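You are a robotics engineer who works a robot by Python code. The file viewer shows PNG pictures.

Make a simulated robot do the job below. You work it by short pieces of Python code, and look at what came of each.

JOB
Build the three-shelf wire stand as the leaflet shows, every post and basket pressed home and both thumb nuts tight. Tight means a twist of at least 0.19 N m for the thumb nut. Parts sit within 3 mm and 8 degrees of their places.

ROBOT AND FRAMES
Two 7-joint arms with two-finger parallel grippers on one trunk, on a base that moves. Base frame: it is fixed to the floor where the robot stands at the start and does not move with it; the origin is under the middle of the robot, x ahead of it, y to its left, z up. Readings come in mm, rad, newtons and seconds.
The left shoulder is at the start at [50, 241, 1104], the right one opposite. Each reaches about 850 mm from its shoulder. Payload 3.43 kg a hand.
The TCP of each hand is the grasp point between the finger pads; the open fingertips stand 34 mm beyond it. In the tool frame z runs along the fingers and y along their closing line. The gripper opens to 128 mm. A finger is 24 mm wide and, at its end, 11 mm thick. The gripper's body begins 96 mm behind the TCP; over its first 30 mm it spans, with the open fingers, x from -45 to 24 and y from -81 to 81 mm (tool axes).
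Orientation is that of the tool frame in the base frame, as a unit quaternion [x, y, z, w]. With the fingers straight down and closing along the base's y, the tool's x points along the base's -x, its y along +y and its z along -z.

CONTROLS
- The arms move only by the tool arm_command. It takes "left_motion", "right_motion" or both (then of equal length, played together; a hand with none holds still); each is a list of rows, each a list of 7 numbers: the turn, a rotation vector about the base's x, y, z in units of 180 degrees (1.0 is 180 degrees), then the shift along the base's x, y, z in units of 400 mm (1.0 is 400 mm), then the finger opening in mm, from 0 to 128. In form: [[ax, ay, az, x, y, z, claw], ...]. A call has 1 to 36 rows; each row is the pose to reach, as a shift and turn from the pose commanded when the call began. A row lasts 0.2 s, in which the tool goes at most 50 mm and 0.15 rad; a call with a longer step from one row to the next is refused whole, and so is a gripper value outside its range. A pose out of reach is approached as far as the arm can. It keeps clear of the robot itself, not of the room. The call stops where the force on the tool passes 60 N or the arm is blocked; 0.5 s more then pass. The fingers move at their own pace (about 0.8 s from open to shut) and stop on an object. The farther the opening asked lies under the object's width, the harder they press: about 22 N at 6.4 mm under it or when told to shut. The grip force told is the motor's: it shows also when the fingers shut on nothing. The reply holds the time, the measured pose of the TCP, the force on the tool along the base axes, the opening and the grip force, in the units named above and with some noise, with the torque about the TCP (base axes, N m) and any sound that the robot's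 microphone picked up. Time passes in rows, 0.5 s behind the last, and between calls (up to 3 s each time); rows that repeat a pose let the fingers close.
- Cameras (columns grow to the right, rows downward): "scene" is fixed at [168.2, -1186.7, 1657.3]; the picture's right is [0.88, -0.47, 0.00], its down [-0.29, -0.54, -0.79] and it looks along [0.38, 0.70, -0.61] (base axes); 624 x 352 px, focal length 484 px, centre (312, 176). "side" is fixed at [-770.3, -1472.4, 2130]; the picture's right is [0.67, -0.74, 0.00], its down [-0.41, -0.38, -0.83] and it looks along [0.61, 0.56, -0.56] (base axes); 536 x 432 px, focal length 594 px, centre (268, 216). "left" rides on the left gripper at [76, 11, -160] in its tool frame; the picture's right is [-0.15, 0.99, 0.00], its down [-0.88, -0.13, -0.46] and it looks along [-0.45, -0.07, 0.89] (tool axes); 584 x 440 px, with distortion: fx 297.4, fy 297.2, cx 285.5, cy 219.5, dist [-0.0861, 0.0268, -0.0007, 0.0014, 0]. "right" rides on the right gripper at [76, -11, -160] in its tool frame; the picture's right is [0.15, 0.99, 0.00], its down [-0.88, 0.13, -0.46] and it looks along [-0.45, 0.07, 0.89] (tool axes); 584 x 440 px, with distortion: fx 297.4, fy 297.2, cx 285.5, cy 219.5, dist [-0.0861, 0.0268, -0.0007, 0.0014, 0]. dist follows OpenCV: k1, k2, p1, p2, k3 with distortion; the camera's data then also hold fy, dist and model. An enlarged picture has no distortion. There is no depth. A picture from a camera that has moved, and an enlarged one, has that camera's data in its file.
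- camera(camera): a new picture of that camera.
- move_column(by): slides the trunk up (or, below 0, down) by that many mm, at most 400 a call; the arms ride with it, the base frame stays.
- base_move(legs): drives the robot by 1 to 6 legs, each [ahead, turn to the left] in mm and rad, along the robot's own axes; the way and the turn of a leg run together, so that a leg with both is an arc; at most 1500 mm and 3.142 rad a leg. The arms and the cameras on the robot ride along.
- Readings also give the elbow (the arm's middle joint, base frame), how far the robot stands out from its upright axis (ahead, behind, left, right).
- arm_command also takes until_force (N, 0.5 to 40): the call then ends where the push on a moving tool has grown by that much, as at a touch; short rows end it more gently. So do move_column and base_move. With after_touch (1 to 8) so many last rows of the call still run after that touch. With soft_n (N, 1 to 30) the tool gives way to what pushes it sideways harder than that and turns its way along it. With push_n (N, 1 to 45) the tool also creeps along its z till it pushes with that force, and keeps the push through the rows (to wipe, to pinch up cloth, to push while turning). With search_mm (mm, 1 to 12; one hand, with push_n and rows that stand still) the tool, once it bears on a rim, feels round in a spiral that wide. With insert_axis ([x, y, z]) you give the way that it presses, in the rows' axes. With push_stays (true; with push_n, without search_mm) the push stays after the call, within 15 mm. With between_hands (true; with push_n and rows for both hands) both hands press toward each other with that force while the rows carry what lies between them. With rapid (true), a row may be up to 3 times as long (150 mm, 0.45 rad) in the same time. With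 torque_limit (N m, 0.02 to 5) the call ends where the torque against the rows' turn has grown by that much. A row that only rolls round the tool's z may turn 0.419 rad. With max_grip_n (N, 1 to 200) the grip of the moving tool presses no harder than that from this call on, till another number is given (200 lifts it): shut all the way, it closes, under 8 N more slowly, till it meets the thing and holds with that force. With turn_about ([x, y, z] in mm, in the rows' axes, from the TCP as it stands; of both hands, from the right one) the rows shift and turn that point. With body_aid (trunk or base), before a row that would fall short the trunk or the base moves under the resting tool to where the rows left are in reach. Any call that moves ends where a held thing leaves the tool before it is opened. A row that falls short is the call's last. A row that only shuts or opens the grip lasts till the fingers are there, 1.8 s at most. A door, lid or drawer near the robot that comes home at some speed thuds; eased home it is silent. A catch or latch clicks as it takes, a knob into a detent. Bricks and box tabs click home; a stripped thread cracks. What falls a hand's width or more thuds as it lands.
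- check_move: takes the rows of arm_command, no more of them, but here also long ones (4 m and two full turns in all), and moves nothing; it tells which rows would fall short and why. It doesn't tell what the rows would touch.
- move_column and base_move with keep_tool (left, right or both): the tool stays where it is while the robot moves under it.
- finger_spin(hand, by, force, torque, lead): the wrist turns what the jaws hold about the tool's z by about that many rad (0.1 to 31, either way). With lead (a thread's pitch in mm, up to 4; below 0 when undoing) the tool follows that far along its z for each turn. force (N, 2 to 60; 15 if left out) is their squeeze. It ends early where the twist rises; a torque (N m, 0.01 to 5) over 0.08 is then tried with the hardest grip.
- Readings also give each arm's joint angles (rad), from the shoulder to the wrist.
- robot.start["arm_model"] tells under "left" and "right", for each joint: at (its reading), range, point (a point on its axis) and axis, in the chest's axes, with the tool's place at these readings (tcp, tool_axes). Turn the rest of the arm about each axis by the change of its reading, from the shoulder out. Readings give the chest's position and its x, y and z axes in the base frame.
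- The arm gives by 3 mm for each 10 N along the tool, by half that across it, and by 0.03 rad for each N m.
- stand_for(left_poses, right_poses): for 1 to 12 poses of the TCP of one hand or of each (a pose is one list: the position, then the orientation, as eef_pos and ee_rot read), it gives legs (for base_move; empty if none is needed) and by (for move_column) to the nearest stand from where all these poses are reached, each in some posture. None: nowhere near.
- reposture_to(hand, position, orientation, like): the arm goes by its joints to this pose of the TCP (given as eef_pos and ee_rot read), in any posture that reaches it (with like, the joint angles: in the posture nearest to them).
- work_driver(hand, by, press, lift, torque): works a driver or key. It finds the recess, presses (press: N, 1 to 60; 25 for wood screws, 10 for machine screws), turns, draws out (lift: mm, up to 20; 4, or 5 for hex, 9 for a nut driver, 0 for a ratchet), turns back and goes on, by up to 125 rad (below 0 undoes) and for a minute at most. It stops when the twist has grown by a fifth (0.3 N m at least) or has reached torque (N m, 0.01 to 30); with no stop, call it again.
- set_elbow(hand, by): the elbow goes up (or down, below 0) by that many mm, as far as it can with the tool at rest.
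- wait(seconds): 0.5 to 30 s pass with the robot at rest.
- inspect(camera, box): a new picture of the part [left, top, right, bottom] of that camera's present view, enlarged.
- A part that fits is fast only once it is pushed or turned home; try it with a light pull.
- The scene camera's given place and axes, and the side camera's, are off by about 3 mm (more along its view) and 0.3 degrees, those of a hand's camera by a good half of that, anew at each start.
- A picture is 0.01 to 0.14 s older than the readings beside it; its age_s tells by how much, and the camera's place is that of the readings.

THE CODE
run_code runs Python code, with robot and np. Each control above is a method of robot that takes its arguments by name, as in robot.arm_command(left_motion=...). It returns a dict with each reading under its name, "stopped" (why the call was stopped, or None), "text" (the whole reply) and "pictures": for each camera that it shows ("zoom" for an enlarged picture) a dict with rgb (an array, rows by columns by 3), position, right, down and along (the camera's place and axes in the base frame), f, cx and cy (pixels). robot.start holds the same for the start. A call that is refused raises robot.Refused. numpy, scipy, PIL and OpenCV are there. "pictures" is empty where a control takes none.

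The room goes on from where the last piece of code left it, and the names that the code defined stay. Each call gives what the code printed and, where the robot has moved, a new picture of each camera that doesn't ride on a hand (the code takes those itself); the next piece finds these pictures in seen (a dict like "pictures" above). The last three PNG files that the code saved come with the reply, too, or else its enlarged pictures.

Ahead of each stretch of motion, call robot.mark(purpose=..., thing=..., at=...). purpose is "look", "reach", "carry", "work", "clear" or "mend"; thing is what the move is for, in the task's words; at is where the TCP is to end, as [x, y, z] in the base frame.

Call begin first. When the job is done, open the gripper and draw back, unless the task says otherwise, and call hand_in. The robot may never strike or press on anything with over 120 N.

Request:
begin()

```text
The code runs in /workdir/runs/start0.
time: 0.0
left_eef_pos: [427.6, 100.5, 967.9]
left_ee_rot: [0.0, 1.0, 0.0, 0.0]
left_wrist_force: [-0.6, 0.2, -0.1]
left_torque: [-0.03, -0.01, 0.01]
left_gripper_width: 128.0
left_gripper_force: 0.1
left_joint angles: [1.71, 0.518, -1.422, 1.777, -1.407, 1.756, -1.859]
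left_elbow: [327.1, 378.6, 1146.9]
right_eef_pos: [305.3, -212.5, 1037.1]
right_ee_rot: [0.0, 1.0, 0.001, 0.0]
right_wrist_force: [-0.3, 0.0, -0.4]
right_torque: [0.0, -0.02, 0.0]
right_gripper_width: 128.1
right_gripper_force: 0.1
right_joint angles: [-0.26, 2.372, 0.723, 2.218, -0.761, 1.349, -2.183]
right_elbow: [124.1, -447.2, 1321.6]
trunk travel left (down, up): [-275.0, 126.0]
robot x, y, heading: [0.6, -0.9, 0.0]
stands out: [474.0, 280.0, 438.0, 519.0]
chest position: [0.1, -0.4, 1104.2]
chest axes: [[1.0, 0.0, 0.0], [0.0, 1.0, 0.0], [0.0, 0.0, 1.0]]
at 0 s; pictures: scene, side
```

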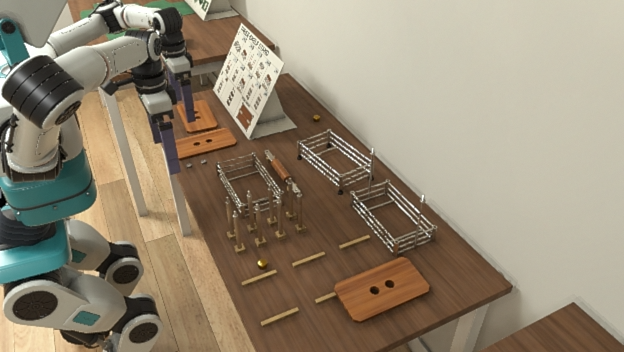

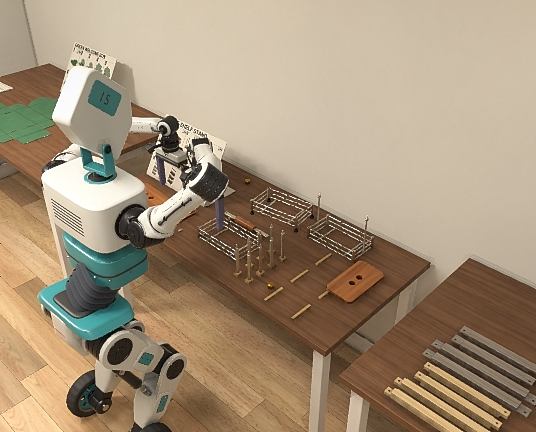

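```python
from PIL import Image
import os
print(robot.start.keys())
def save(p,name):
    Image.fromarray(np.asarray(p['rgb']).astype(np.uint8)).save(name)
r=robot.inspect(camera='scene',box=[205,15,305,145])
print(r['text'])
z=r['pictures']['zoom']; print({k:(v if k!='rgb' else v.shape) for k,v in z.items()})
save(z,'a.png')
r=robot.inspect(camera='scene',box=[200,120,450,260])
save(r['pictures']['zoom'],'b.png')
r=robot.camera(camera='left')
save(r['pictures']['left'],'c.png')
print(r['text'])
```

```text
dict_keys(['stopped', 'text', 'time', 'left_eef_pos', 'left_ee_rot', 'left_wrist_force', 'left_torque', 'left_gripper_width', 'left_gripper_force', 'left_joint angles', 'left_elbow', 'right_eef_pos', 'right_ee_rot', 'right_wrist_force', 'right_torque', 'right_gripper_width', 'right_gripper_force', 'right_joint angles', 'right_elbow', 'trunk travel left (down, up)', 'robot x, y, heading', 'stands out', 'chest position', 'chest axes', 'pictures', 'arm_model'])
2.71 times; it has an f, cx and cy of its own
{'position': array([  168.2, -1186.7,  1657.3]), 'right': array([ 0.8803, -0.4744,  0.    ]), 'down': array([-0.2888, -0.536 , -0.7932]), 'along': array([ 0.3763,  0.6983, -0.6089]), 'f': 1309.3, 'cx': 466.3, 'cy': 435.9, 'age_s': 0.049, 'rgb': (352, 624, 3)}
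taken
at 0 s; pictures: a.png, b.png, c.png
```

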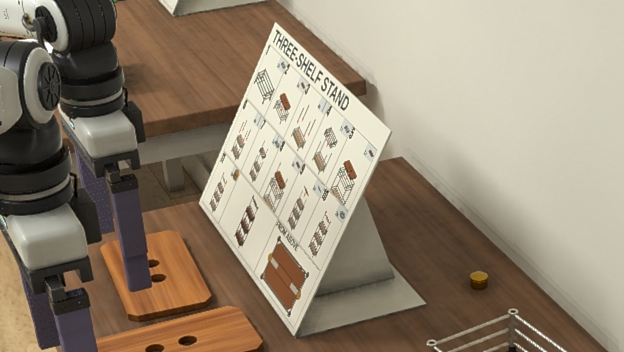

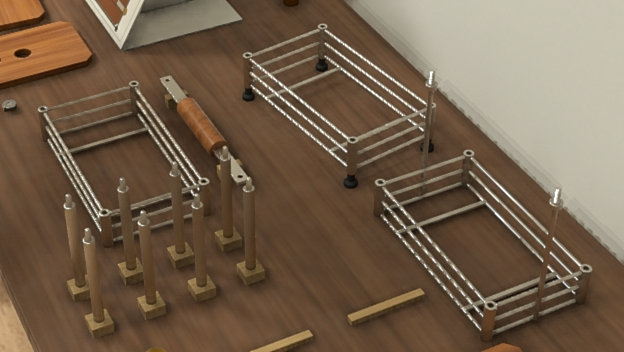

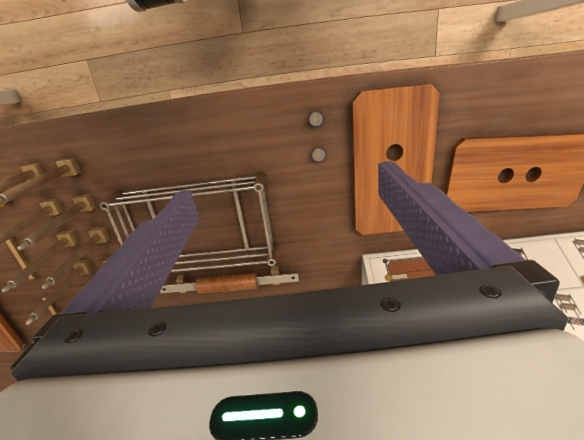

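```python
def zoom(cam,box,name=None):
    r=robot.inspect(camera=cam,box=box)
    z=r['pictures']['zoom']
    if name: save(z,name)
    return z
z1=zoom('scene',[205,20,309,79],'a.png')
z2=zoom('scene',[200,75,304,140],'b.png')
r=robot.camera(camera='right')
save(r['pictures']['right'],'c.png')
print(robot.start['arm_model'])
```

```text
{'left': {'at': [1.70955, 0.51836, -1.42332, 1.77692, -1.40639, 1.75563, -1.85808], 'range': [[-1.15192, 2.96706], [-0.40143, 2.56563], [-2.56563, 2.56563], [0.03491, 2.51327], [-2.86234, 2.86234], [-2.00713, 2.00713], [-3.00197, 3.00197]], 'point': [[50.0, 176.8, 0.0], [50.0, 241.2, 0.0], [130.0, 287.2, 11.2], [326.0, 377.6, 41.5], [371.5, 293.3, 62.4], [428.4, 101.0, 100.0], [428.5, 101.0, 45.0]], 'axis': [[0.0, -1.0, 0.0], [-0.1384, 0.0, 0.9904], [-0.8603, -0.4955, -0.1202], [0.209, -0.1277, -0.9695], [-0.2791, 0.9424, -0.1842], [0.9588, 0.284, 0.0004], [-0.0005, 0.0003, 1.0]], 'slides': [False, False, False, False, False, False, False], 'tcp': [428.6, 101.0, -136.0], 'tool_axes': [[-1.0, -0.0007, -0.0005], [-0.0007, 1.0, -0.0003], [0.0005, -0.0003, -1.0]]}, 'right': {'at': [-0.2597, 2.37243, 0.72292, 2.21831, -0.76184, 1.34984, -2.18323], 'range': [[-1.15192, 2.96706], [-0.40143, 2.56563], [-2.56563, 2.56563], [0.03491, 2.51327], [-2.86234, 2.86234], [-2.00713, 2.00713], [-3.00197, 3.00197]], 'point': [[50.0, -176.7, 0.0], [50.0, -241.1, 0.0], [67.2, -305.8, 64.6], [124.1, -447.3, 220.3], [191.0, -376.0, 213.5], [305.5, -213.0, 169.1], [305.5, -212.9, 114.1]], 'axis': [[0.0, -1.0, 0.0], [-0.9665, 0.0, 0.2569], [0.1845, -0.6956, 0.6944], [-0.5054, 0.5388, 0.674], [0.561, 0.7987, -0.2177], [-0.8182, 0.5749, 0.0005], [0.0005, 0.0015, -1.0]], 'slides': [False, False, False, False, False, False, False], 'tcp': [305.6, -212.7, -66.9], 'tool_axes':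 [[-1.0, 0.0, -0.0005], [0.0, 1.0, 0.0015], [0.0005, 0.0015, -1.0]]}}
at 0 s; pictures: a.png, b.png, c.png
```

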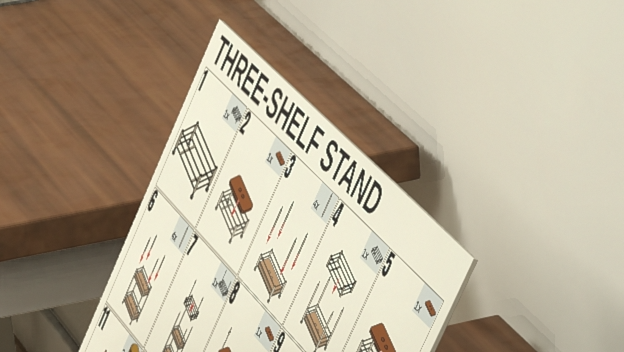

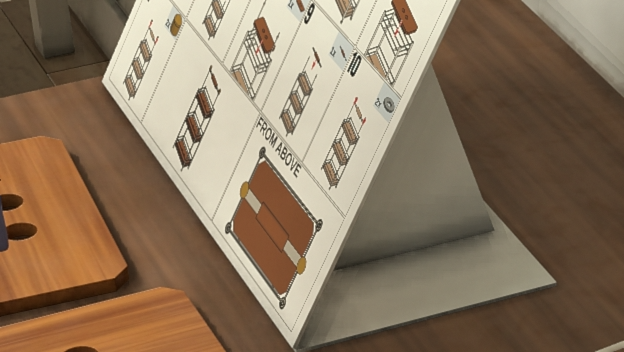

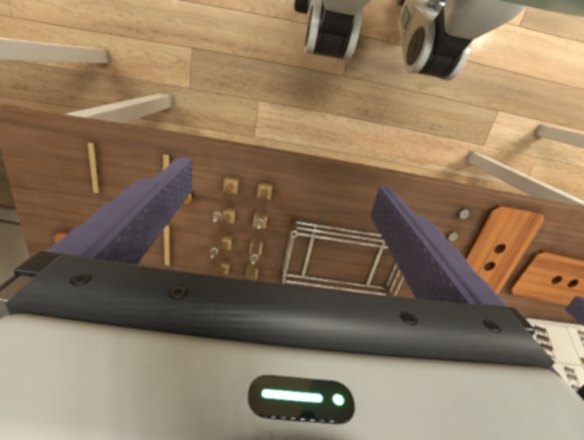

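```python
import cv2
def mosaic(cam,box,S=6):
    # stitched 6x picture of the box (pixel coords of the base camera)
    W,H,f0,cx0,cy0={'scene':(624,352,484,312,176),'side':(536,432,594,268,216)}[cam]
    tw,th=W/6,H/6
    l,t,r_,b=box
    out=np.zeros((int((b-t)*S),int((r_-l)*S),3),np.float32); wt=np.zeros(out.shape[:2],np.float32)
    xs=np.arange(l,r_,tw*0.9); ys=np.arange(t,b,th*0.9)
    for x in xs:
        for y in ys:
            x0=min(x,W-tw); y0=min(y,H-th)
            z=robot.inspect(camera=cam,box=[float(x0),float(y0),float(x0+tw),float(y0+th)])['pictures']['zoom']
            k=z['f']/f0
            # zoom pixel u -> base px (u-cx)/k+cx0 ; out px = (base-l)*S
            M=np.array([[S/k,0,(cx0-z['cx']/k-l)*S],[0,S/k,(cy0-z['cy']/k-t)*S]])
            im=cv2.warpAffine(z['rgb'].astype(np.float32),M,(out.shape[1],out.shape[0]),flags=cv2.INTER_CUBIC)
            m=cv2.warpAffine(np.ones(z['rgb'].shape[:2],np.float32),M,(out.shape[1],out.shape[0]),flags=cv2.INTER_LINEAR)
            m=(cv2.erode((m>0.999).astype(np.uint8),np.ones((3,3),np.uint8))).astype(np.float32)
            out+=im*m[...,None]; wt+=m
    out/=np.maximum(wt,1e-6)[...,None]
    cam_={'position':z['position'],'right':z['right'],'down':z['down'],'along':z['along'],'f':f0*S,'cx':(cx0-l)*S,'cy':(cy0-t)*S,'rgb':np.clip(out,0,255).astype(np.uint8)}
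    return cam_
L=mosaic('scene',[205,15,305,145])
save(L,'a.png')
print(z1['f'],z1['cx'],z1['cy'])
```

```text
2884.9 640.1 930.7
at 0 s; pictures: a.png
```

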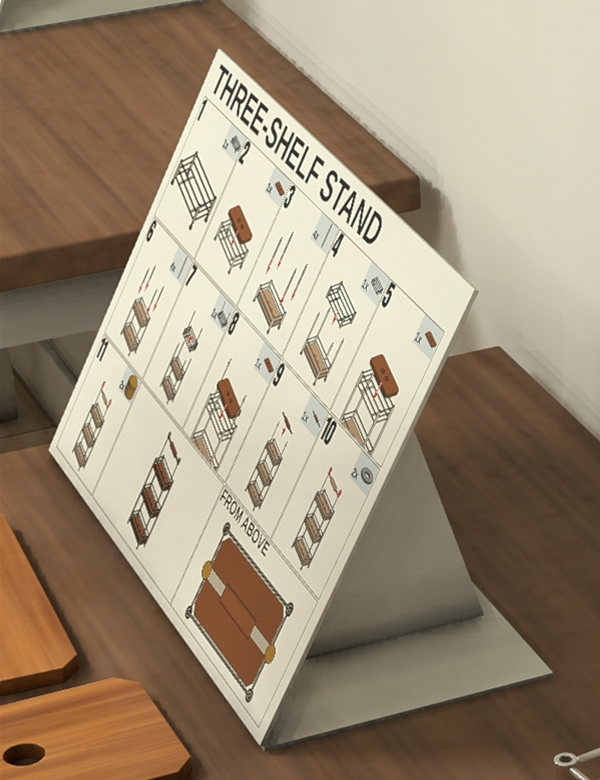

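```python
src=np.float32([[218,49],[474,291],[262,745],[49,450]])
Wd,Hd=1500,1400
Hm=cv2.getPerspectiveTransform(src,np.float32([[0,0],[Wd,0],[Wd,Hd],[0,Hd]]))
rect=cv2.warpPerspective(L['rgb'],Hm,(Wd,Hd),flags=cv2.INTER_CUBIC)
Image.fromarray(rect[:560]).save('a.png');Image.fromarray(rect[500:1000]).save('b.png');Image.fromarray(rect[900:]).save('c.png')
```

```text
at 0 s; pictures: a.png, b.png, c.png
```

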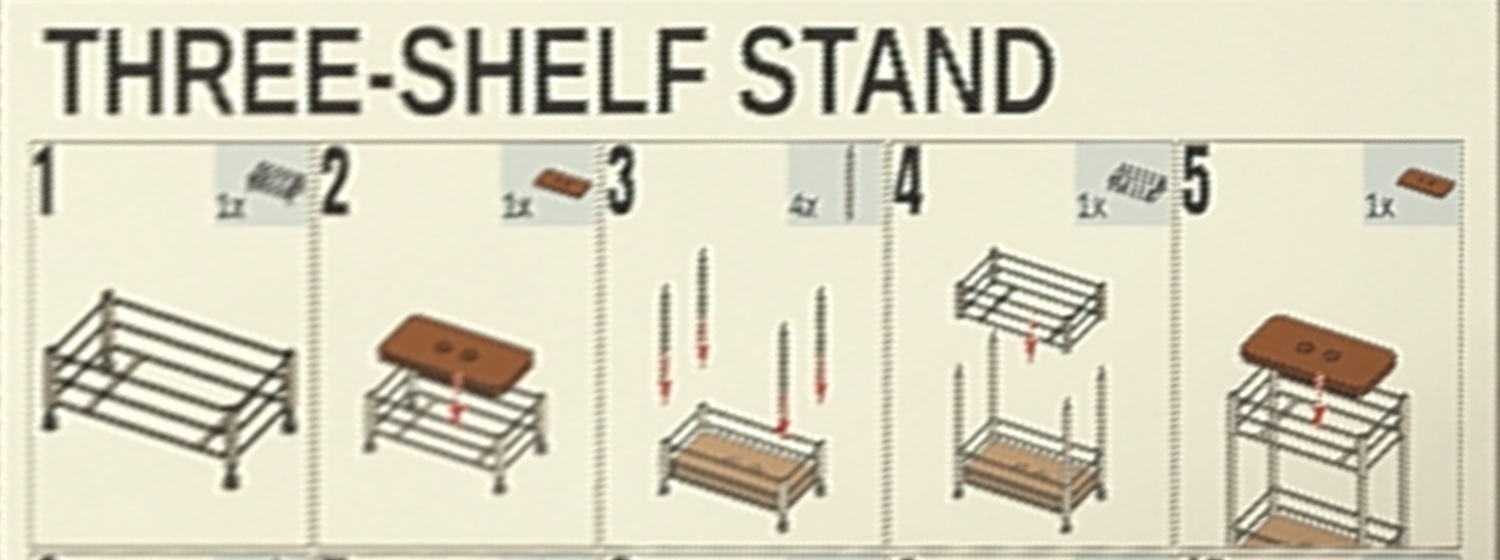

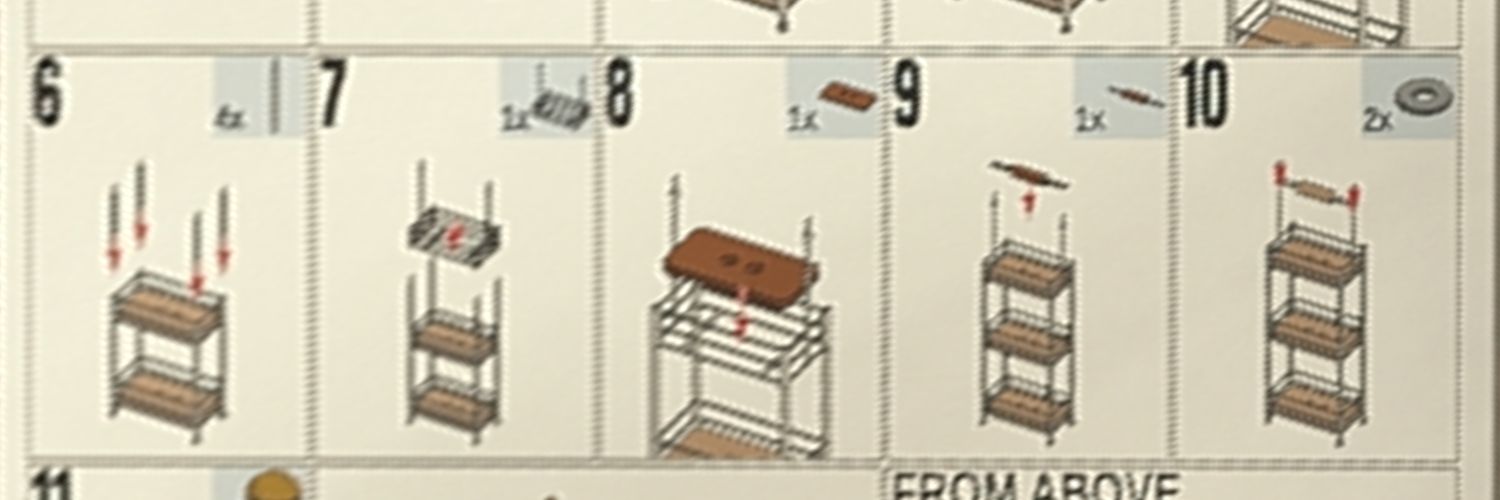

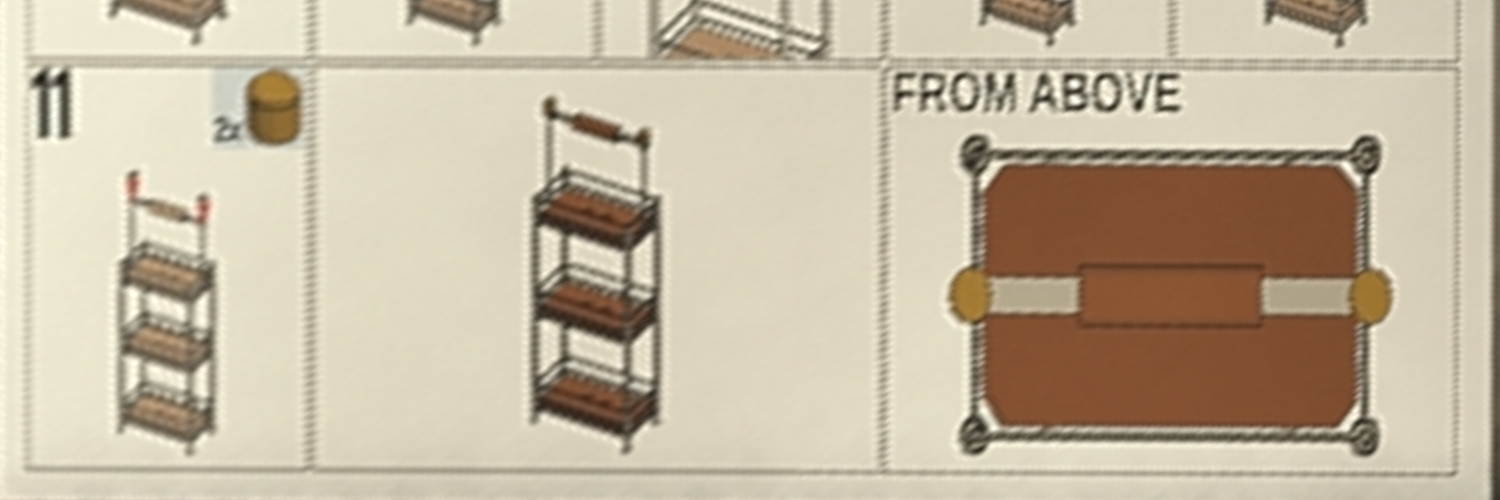

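```python
S1=mosaic('scene',[160,90,450,335])
S2=mosaic('side',[135,160,395,325])
save(S1,'a.png');save(S2,'b.png')
print(S1['rgb'].shape,S2['rgb'].shape)
```

```text
(1470, 1740, 3) (990, 1560, 3)
at 0 s; pictures: a.png, b.png
```

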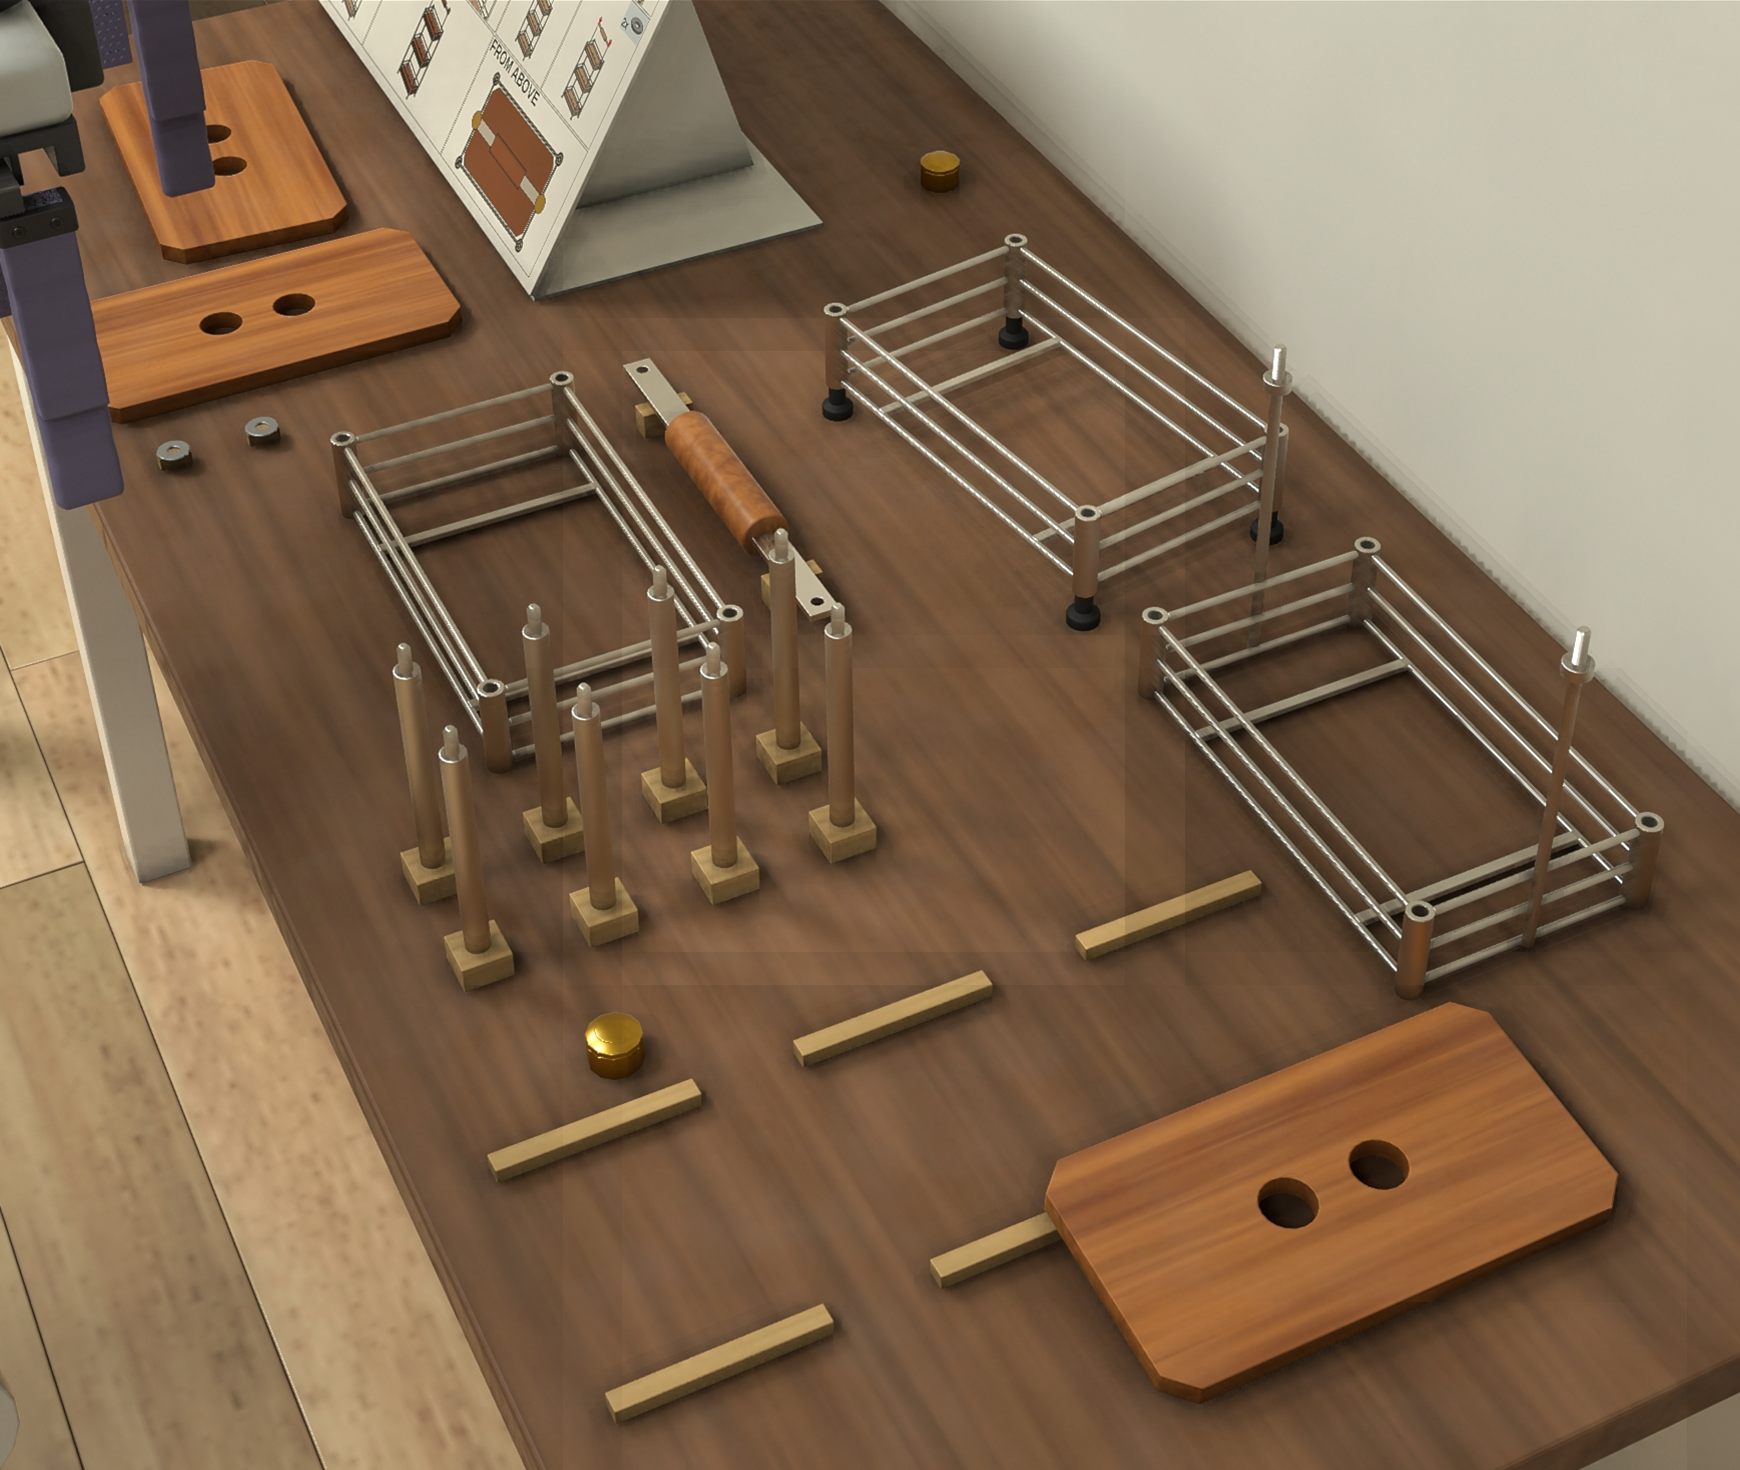

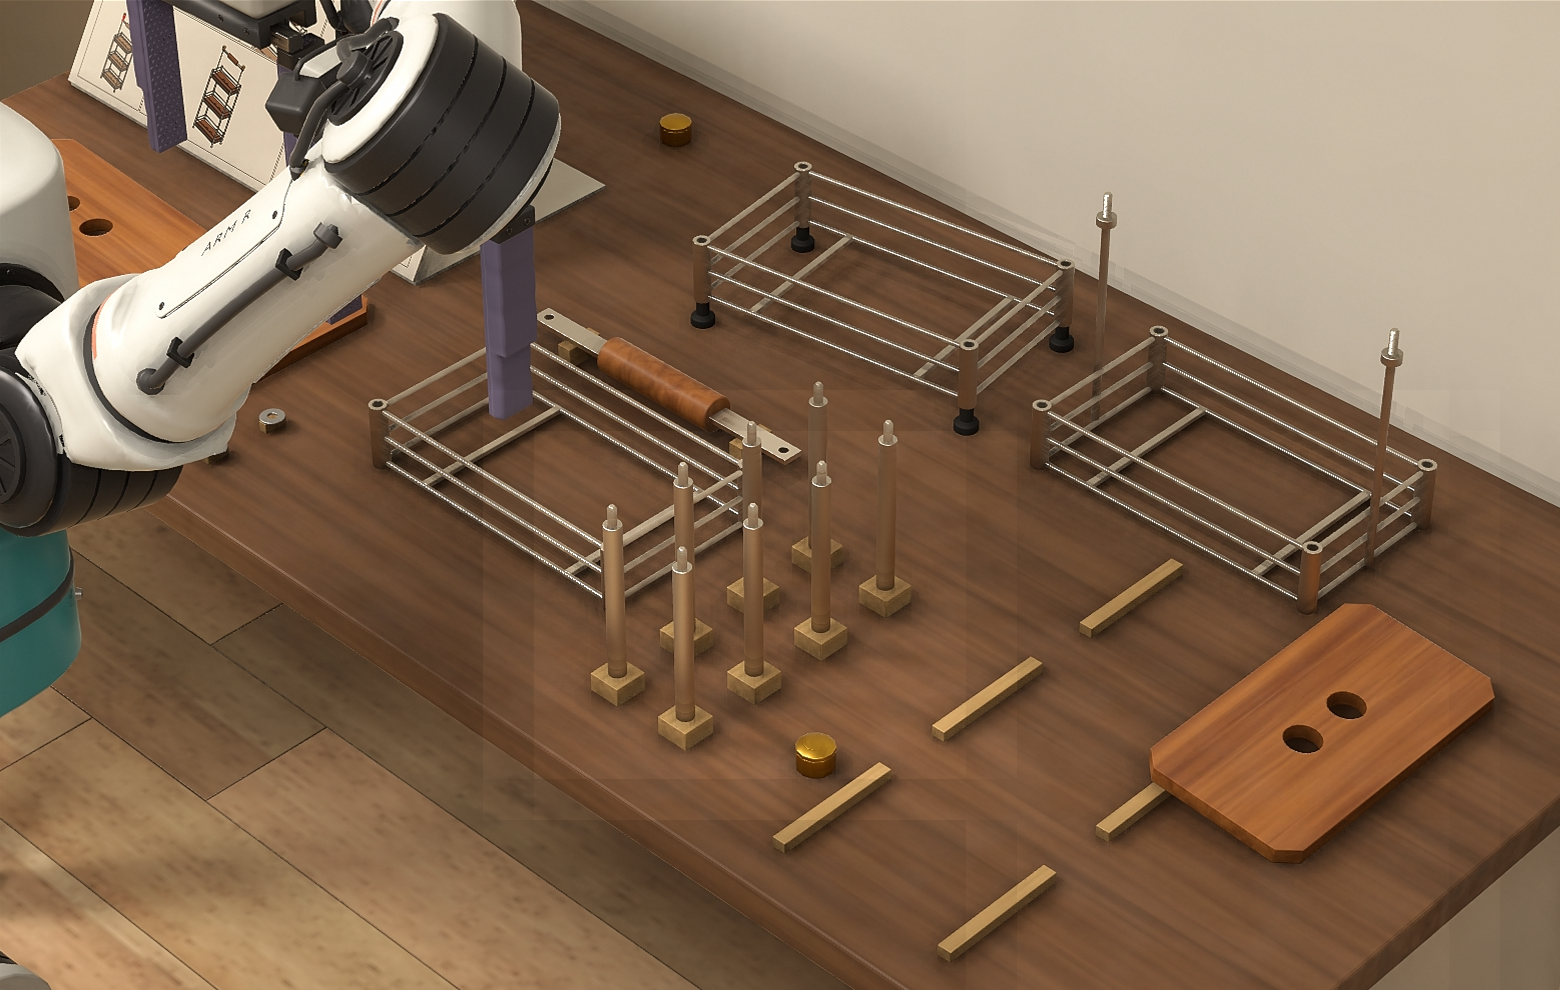

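```python
def ray(c,u,v):
    d=np.array(c['along'])+np.array(c['right'])*(u-c['cx'])/c['f']+np.array(c['down'])*(v-c['cy'])/c.get('fy',c['f'])
    return np.array(c['position'],float),d/np.linalg.norm(d)
def tri(*obs):
    A=np.zeros((3,3));b=np.zeros(3);rs=[]
    for c,u,v in obs:
        o,d=ray(c,u,v);P=np.eye(3)-np.outer(d,d);A+=P;b+=P@o;rs.append((o,P))
    p=np.linalg.solve(A,b)
    return p,[float(np.linalg.norm(P@(p-o))) for o,P in rs]
def onz(c,u,v,z):
    o,d=ray(c,u,v);return o+d*(z-o[2])/d[2]
def proj(c,p):
    q=np.array(p,float)-np.array(c['position']);w=q@np.array(c['along'])
    return np.array([c['cx']+c['f']*(q@np.array(c['right']))/w,c['cy']+c['f']*(q@np.array(c['down']))/w])
np.set_printoptions(precision=1,suppress=True,linewidth=150)
pts={
'B_nl':((835,309),(701,240)),'B_fl':((1015.5,240),(802.5,166.5)),'B_nr':((1087,513),(968,344)),'B_fr':((1277,431),(1065,263.5)),
'T_nl':((1155,615),(1041.5,405)),'T_fl':((1367,545),(1158.5,331)),'T_nr':((1420,911),(1312,547)),'T_fr':((1649,821),(1427,464.5)),
'T_ul':((1280,347),(1107.5,194)),'T_ur':((1584,629),(1395,330)),
'M_nl':((343,438),(377.5,404.5)),
'p1':((404,646),(612,506)),'p2':((450,728),(682,548)),'p3':((533,606),(683,464)),'p4':((584,686),(753,505)),
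'p5':((659,568),(751.5,423)),'p6':((712,645),(821.5,462)),'p7':((780,531),(818.5,384)),'p8':((838,605),(888.5,422)),
'nutR':((614,1031),(816,745)),'nutL':((940,162),(676,123)),
'h1':((642,370),(548,317)),'h2':((817.5,601),(783,450)),
'w':((262,426),(272,415)),
'hole1':((1288,1202),(1302.5,738.5)),'hole2':((1379,1164),(1346,705)),
'railc':((1084,959),(1089,637)),'railc2':((616,1423),(948,962)),
}
P={}
for k,(a,b) in pts.items():
    p,e=tri((S1,*a),(S2,*b));P[k]=p;print(k,p,np.round(e,1))
```

```text
B_nl [775.2  30.6 760.3] [0.5 0.5]
B_fl [901.2  47.  758.9] [0.3 0.3]
B_nr [ 803.3 -195.8  759.3] [0.8 0.8]
B_fr [ 931.8 -177.8  755.6] [1. 1.]
T_nl [ 804.6 -260.5  738.4] [0.6 0.6]
T_fl [ 931.8 -262.7  736.7] [0.6 0.6]
T_nr [ 798.6 -489.5  737.9] [1.2 1.2]
T_fr [ 926.9 -491.1  735.5] [0.8 0.8]
T_ul [ 867.5 -259.1  877.7] [0.2 0.2]
T_ur [ 862.6 -493.5  876.6] [0.4 0.4]
M_nl [498.1  69.4 741.8] [0.5 0.5]
p1 [ 435.2 -221.   836.4] [0.7 0.7]
p2 [ 433.2 -281.8  836.9] [0.7 0.7]
p3 [ 495.5 -222.6  836.6] [0.5 0.5]
p4 [ 494.4 -282.7  835.8] [0.6 0.6]
p5 [ 556.8 -223.2  835.7] [0.5 0.5]
p6 [ 554.5 -284.4  836.4] [0.7 0.7]
p7 [ 617.  -225.3  835.8] [0.3 0.3]
p8 [ 616.4 -285.1  835. ] [0.3 0.3]
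nutR [ 465.4 -361.   708.8] [0.6 0.6]
nutL [949.3 225.1 704.7] [0. 0.]
h1 [683.2  95.7 709.8] [0.8 0.8]
h2 [ 677.1 -139.2  709.6] [0.7 0.7]
w [476.6 158.1 701.5] [1. 1.]
hole1 [ 672.8 -575.6  706. ] [1.2 1.2]
hole2 [ 718.2 -576.2  704.8] [1.3 1.3]
railc [ 678.  -405.6  690.2] [1.1 1.1]
railc2 [ 389.7 -532.2  692. ] [1.5 1.5]
at 0 s; pictures: none, as the robot has not moved
```

```python
za=zoom('left',[90,160,310,310],'a.png')
zb=zoom('left',[290,70,460,250],'b.png')
zc=zoom('right',[180,160,420,300],'c.png')
for z in (za,zb,zc): print({k:(v if k!='rgb' else v.shape) for k,v in z.items()})
```

```text
{'position': array([ 352.5,  112.1, 1126.9]), 'right': array([0.1, 1. , 0. ]), 'down': array([ 0.9, -0.1,  0.5]), 'along': array([ 0.5, -0.1, -0.9]), 'f': 757.7, 'cx': 521.0, 'cy': 179.4, 'age_s': 0.044, 'rgb': (443, 584, 3)}
{'position': array([ 352.5,  112.1, 1126.9]), 'right': array([0.1, 1. , 0. ]), 'down': array([ 0.9, -0.1,  0.5]), 'along': array([ 0.5, -0.1, -0.9]), 'f': 702.2, 'cx': 71.9, 'cy': 368.4, 'age_s': 0.044, 'rgb': (443, 584, 3)}
{'position': array([ 228.2, -223.8, 1195.3]), 'right': array([-0.1,  1. ,  0. ]), 'down': array([0.9, 0.1, 0.5]), 'along': array([ 0.5,  0.1, -0.9]), 'f': 709.1, 'cx': 256.4, 'cy': 195.3, 'age_s': 0.054, 'rgb': (443, 584, 3)}
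at 0 s; pictures: a.png, b.png, c.png
```

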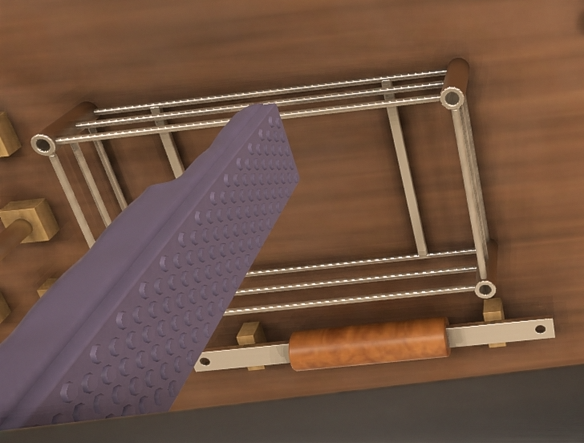

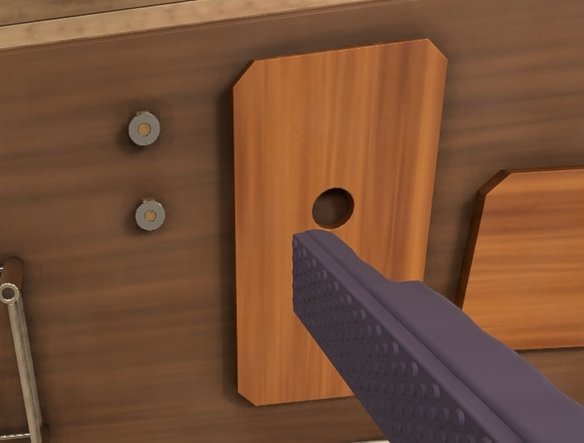

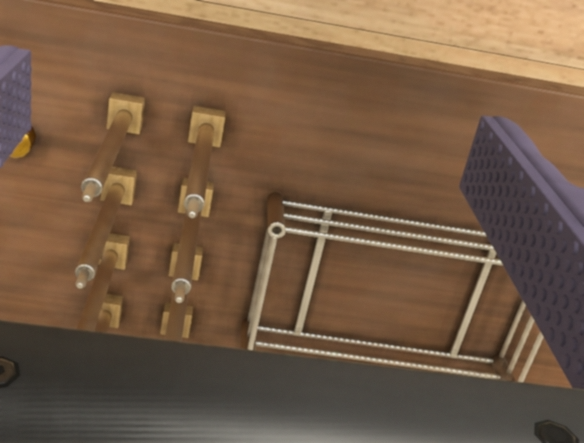

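```python
CAMS={'scene':(624,352,484,312,176),'side':(536,432,594,268,216),'left':(584,440,297.4,285.5,219.5),'right':(584,440,297.4,285.5,219.5)}
def mosaic(cam,box,S=6):
    W,H,f0,cx0,cy0=CAMS[cam]
    tw,th=W/S,H/S
    l,t,r_,b=box
    out=np.zeros((int((b-t)*S),int((r_-l)*S),3),np.float32); wt=np.zeros(out.shape[:2],np.float32)
    def starts(a,b_,w):
        if b_-a<=w*0.95: return [ (a+b_)/2-w/2 ]
        n=int(np.ceil((b_-a-w*0.9)/(w*0.8)))+1
        return list(np.linspace(a-w*0.05,b_-w*0.95,n))
    for x in starts(l,r_,tw):
        for y in starts(t,b,th):
            x0=max(0,min(x,W-tw)); y0=max(0,min(y,H-th))
            z=robot.inspect(camera=cam,box=[float(x0),float(y0),float(x0+tw),float(y0+th)])['pictures']['zoom']
            k=z['f']/f0
            M=np.array([[S/k,0,(cx0-z['cx']/k-l)*S],[0,S/k,(cy0-z['cy']/k-t)*S]])
            im=cv2.warpAffine(z['rgb'].astype(np.float32),M,(out.shape[1],out.shape[0]),flags=cv2.INTER_CUBIC)
            m=cv2.warpAffine(np.ones(z['rgb'].shape[:2],np.float32),M,(out.shape[1],out.shape[0]),flags=cv2.INTER_LINEAR)
            m=(cv2.erode((m>0.999).astype(np.uint8),np.ones((3,3),np.uint8))).astype(np.float32)
            out+=im*m[...,None]; wt+=m
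    out/=np.maximum(wt,1e-6)[...,None]
    return {'cam':cam,'position':z['position'],'right':z['right'],'down':z['down'],'along':z['along'],'f':f0*S,'cx':(cx0-l)*S,'cy':(cy0-t)*S,'rgb':np.clip(out,0,255).astype(np.uint8)}
S1['cam']='scene';S2['cam']='side'
L1=mosaic('left',[0,140,320,330],5)
L2=mosaic('left',[295,70,584,250],5)
R1=mosaic('right',[170,160,584,310],4)
save(L1,'a.png');save(L2,'b.png');save(R1,'c.png')
np.set_printoptions(precision=4);print(L1['position'],L1['right'],L1['down'],L1['along']);np.set_printoptions(precision=1)
```

```text
[ 352.5  112.1 1126.9] [0.1452 0.9894 0.0001] [ 0.8809 -0.1293  0.4552] [ 0.4504 -0.066  -0.8904]
at 0 s; pictures: a.png, b.png, c.png
```

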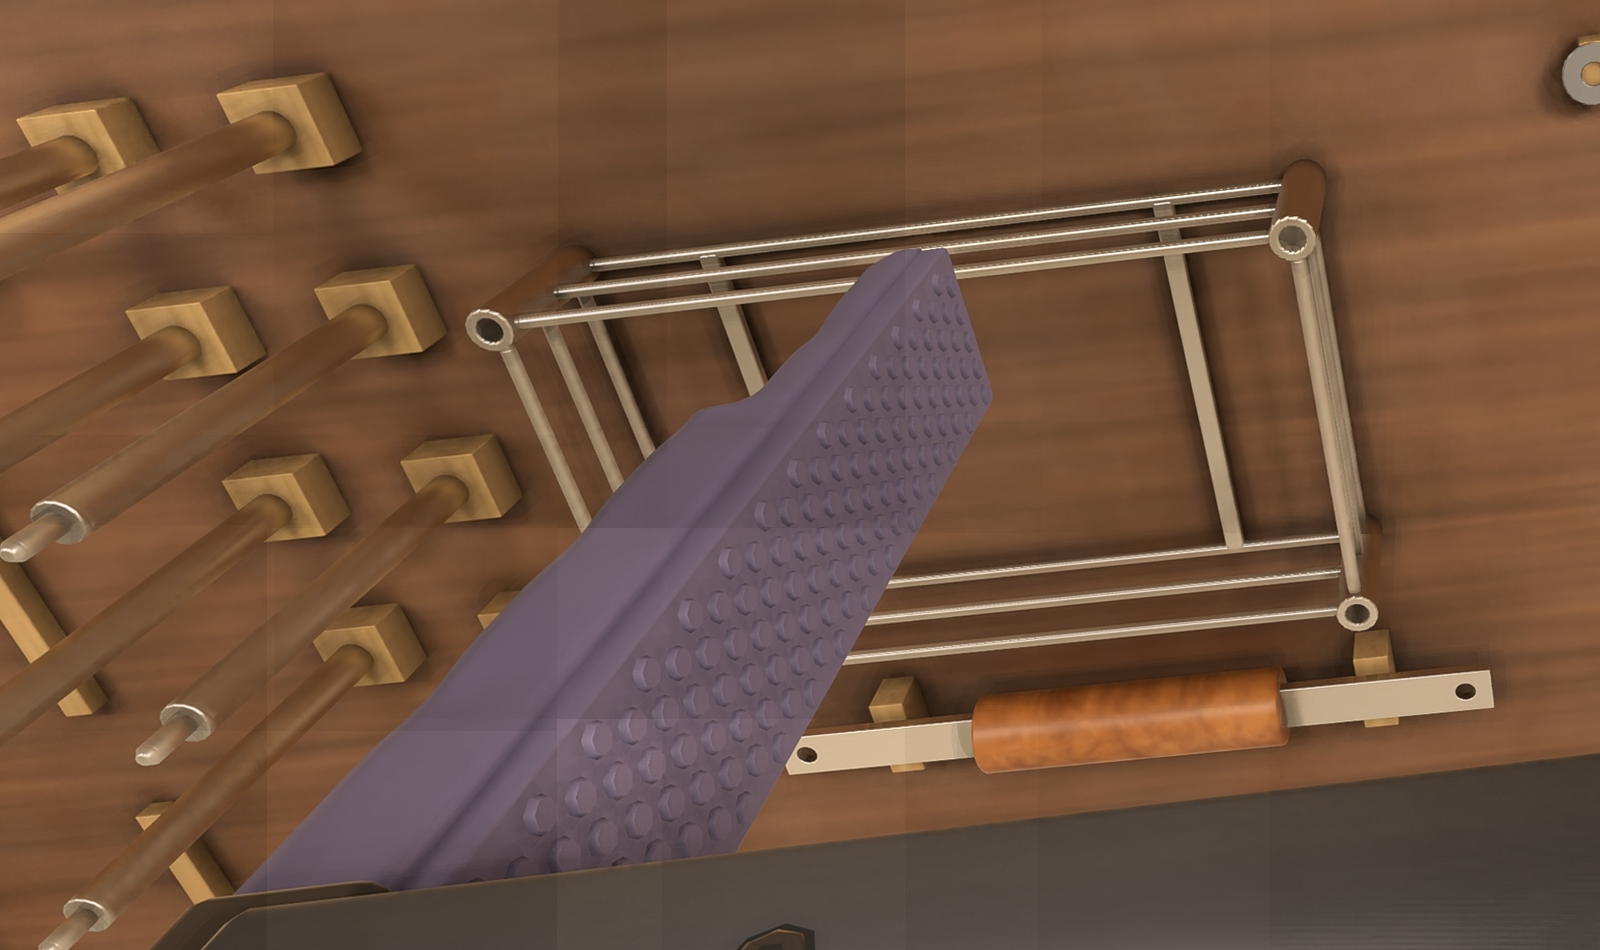

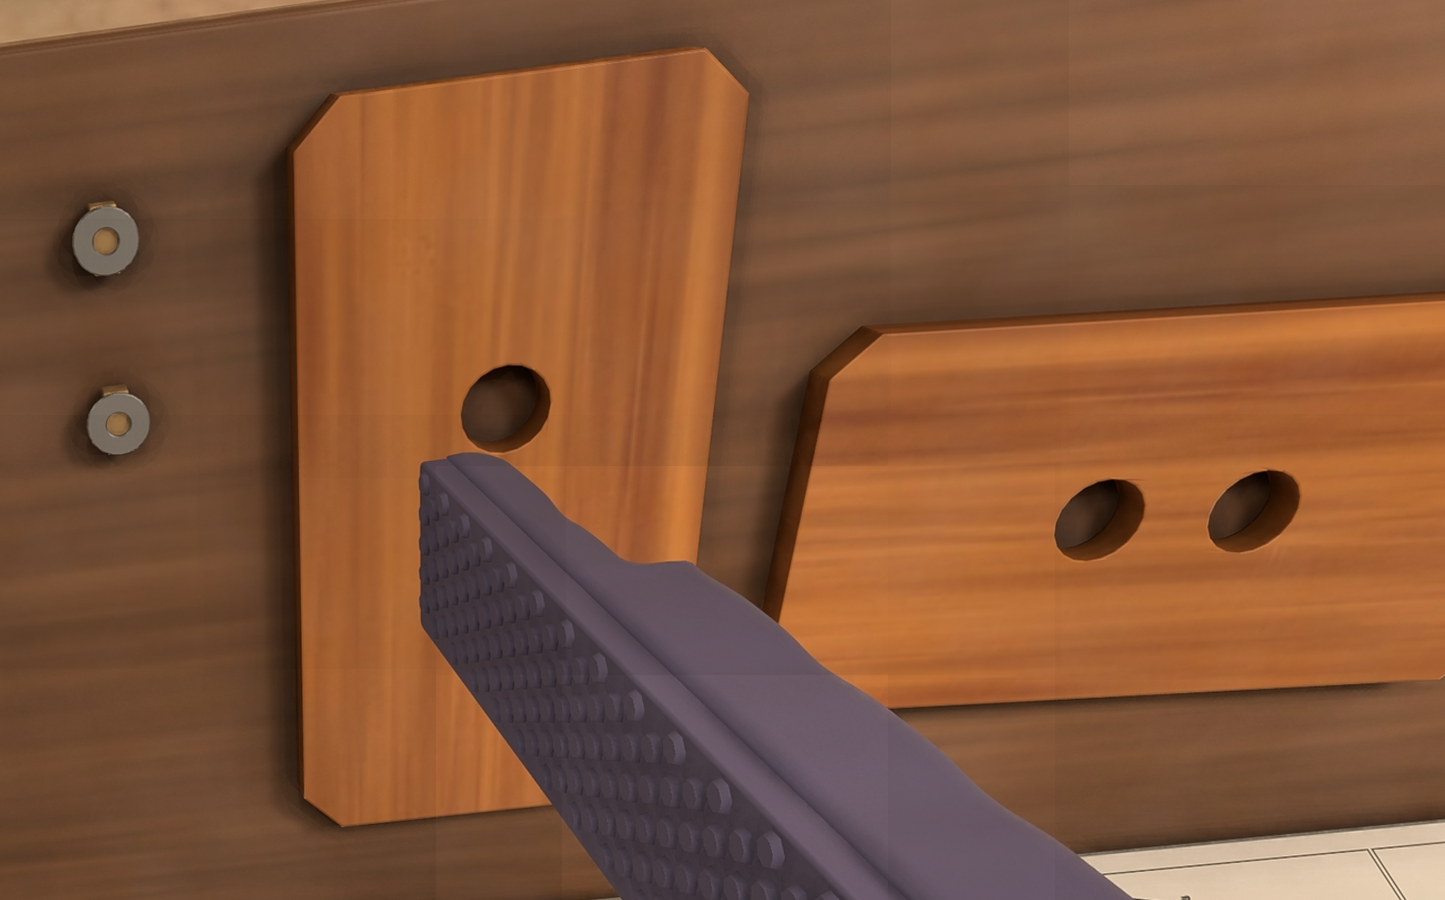

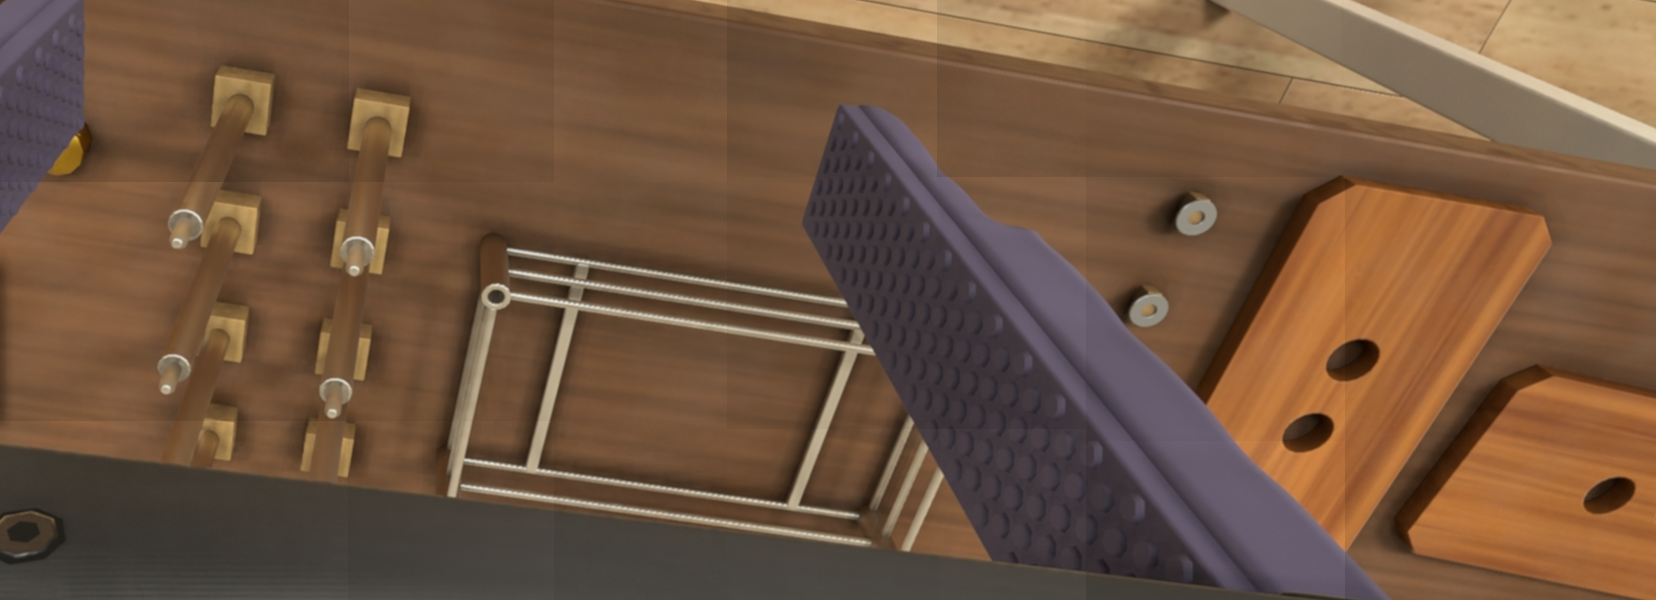

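```python
np.set_printoptions(precision=4)
for i in range(3):
    r=robot.camera(camera='left');p=r['pictures']['left'];print(r.keys(),p['position'],p['along'],p['right'])
print({k:v for k,v in p.items() if k!='rgb'})
print(robot.start['left_ee_rot'],robot.start['right_ee_rot'])
print([m for m in dir(robot) if not m.startswith('_')])
r=robot.check_move(left_motion=[[0,0,0,0.9,-0.4,-0.45,100]]);print(r['text'],r.keys())
np.set_printoptions(precision=1)
```

```text
dict_keys(['stopped', 'text', 'taken', 'pictures']) [ 352.5  112.1 1126.9] [ 0.4504 -0.066  -0.8904] [0.1452 0.9894 0.0001]
dict_keys(['stopped', 'text', 'taken', 'pictures']) [ 352.5  112.1 1126.9] [ 0.4504 -0.066  -0.8904] [0.1452 0.9894 0.0001]
dict_keys(['stopped', 'text', 'taken', 'pictures']) [ 352.5  112.1 1126.9] [ 0.4504 -0.066  -0.8904] [0.1452 0.9894 0.0001]
{'position': array([ 352.5,  112.1, 1126.9]), 'right': array([0.1452, 0.9894, 0.0001]), 'down': array([ 0.8809, -0.1293,  0.4552]), 'along': array([ 0.4504, -0.066 , -0.8904]), 'f': 297.4, 'cx': 285.5, 'cy': 219.5, 'fy': 297.2, 'dist': array([-0.0861,  0.0268, -0.0007,  0.0014,  0.    ]), 'model': 'radial', 'age_s': 0.044}
[0.0, 1.0, 0.0, 0.0] [0.0, 1.0, 0.001, 0.0]
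['Refused', 'start']
left hand would fall short: row 1 (row 1: the arm is stretched; short by 205.0 mm and 0.0 rad; no clear posture reaches the last pose from here; it does with the base 300.0 mm ahead and 0.0 to the left; with body_aid the robot looks for a place from which the rows are in reach) dict_keys(['stopped', 'text', 'left hand would fall short', 'pictures'])
at 0 s; pictures: scene, side
```

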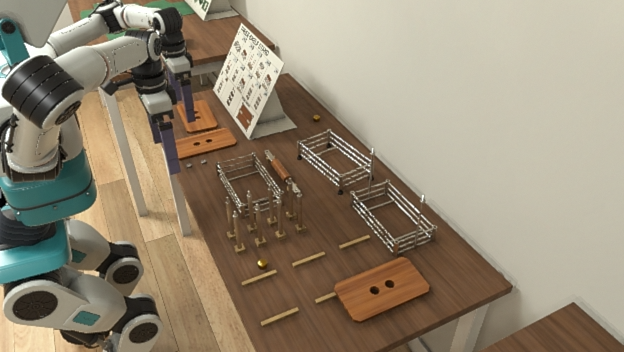

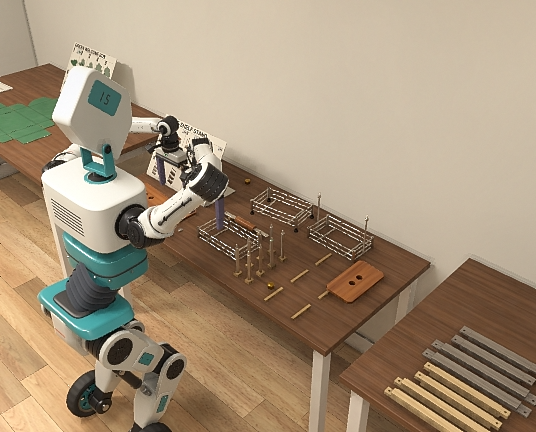

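```python
S3=mosaic('scene',[0,60,300,352],3)
S4=mosaic('side',[20,60,300,432],3)
R2=mosaic('right',[200,0,584,200],3)
save(S3,'a.png');save(S4,'b.png');save(R2,'c.png')
```

```text
at 0 s; pictures: a.png, b.png, c.png
```

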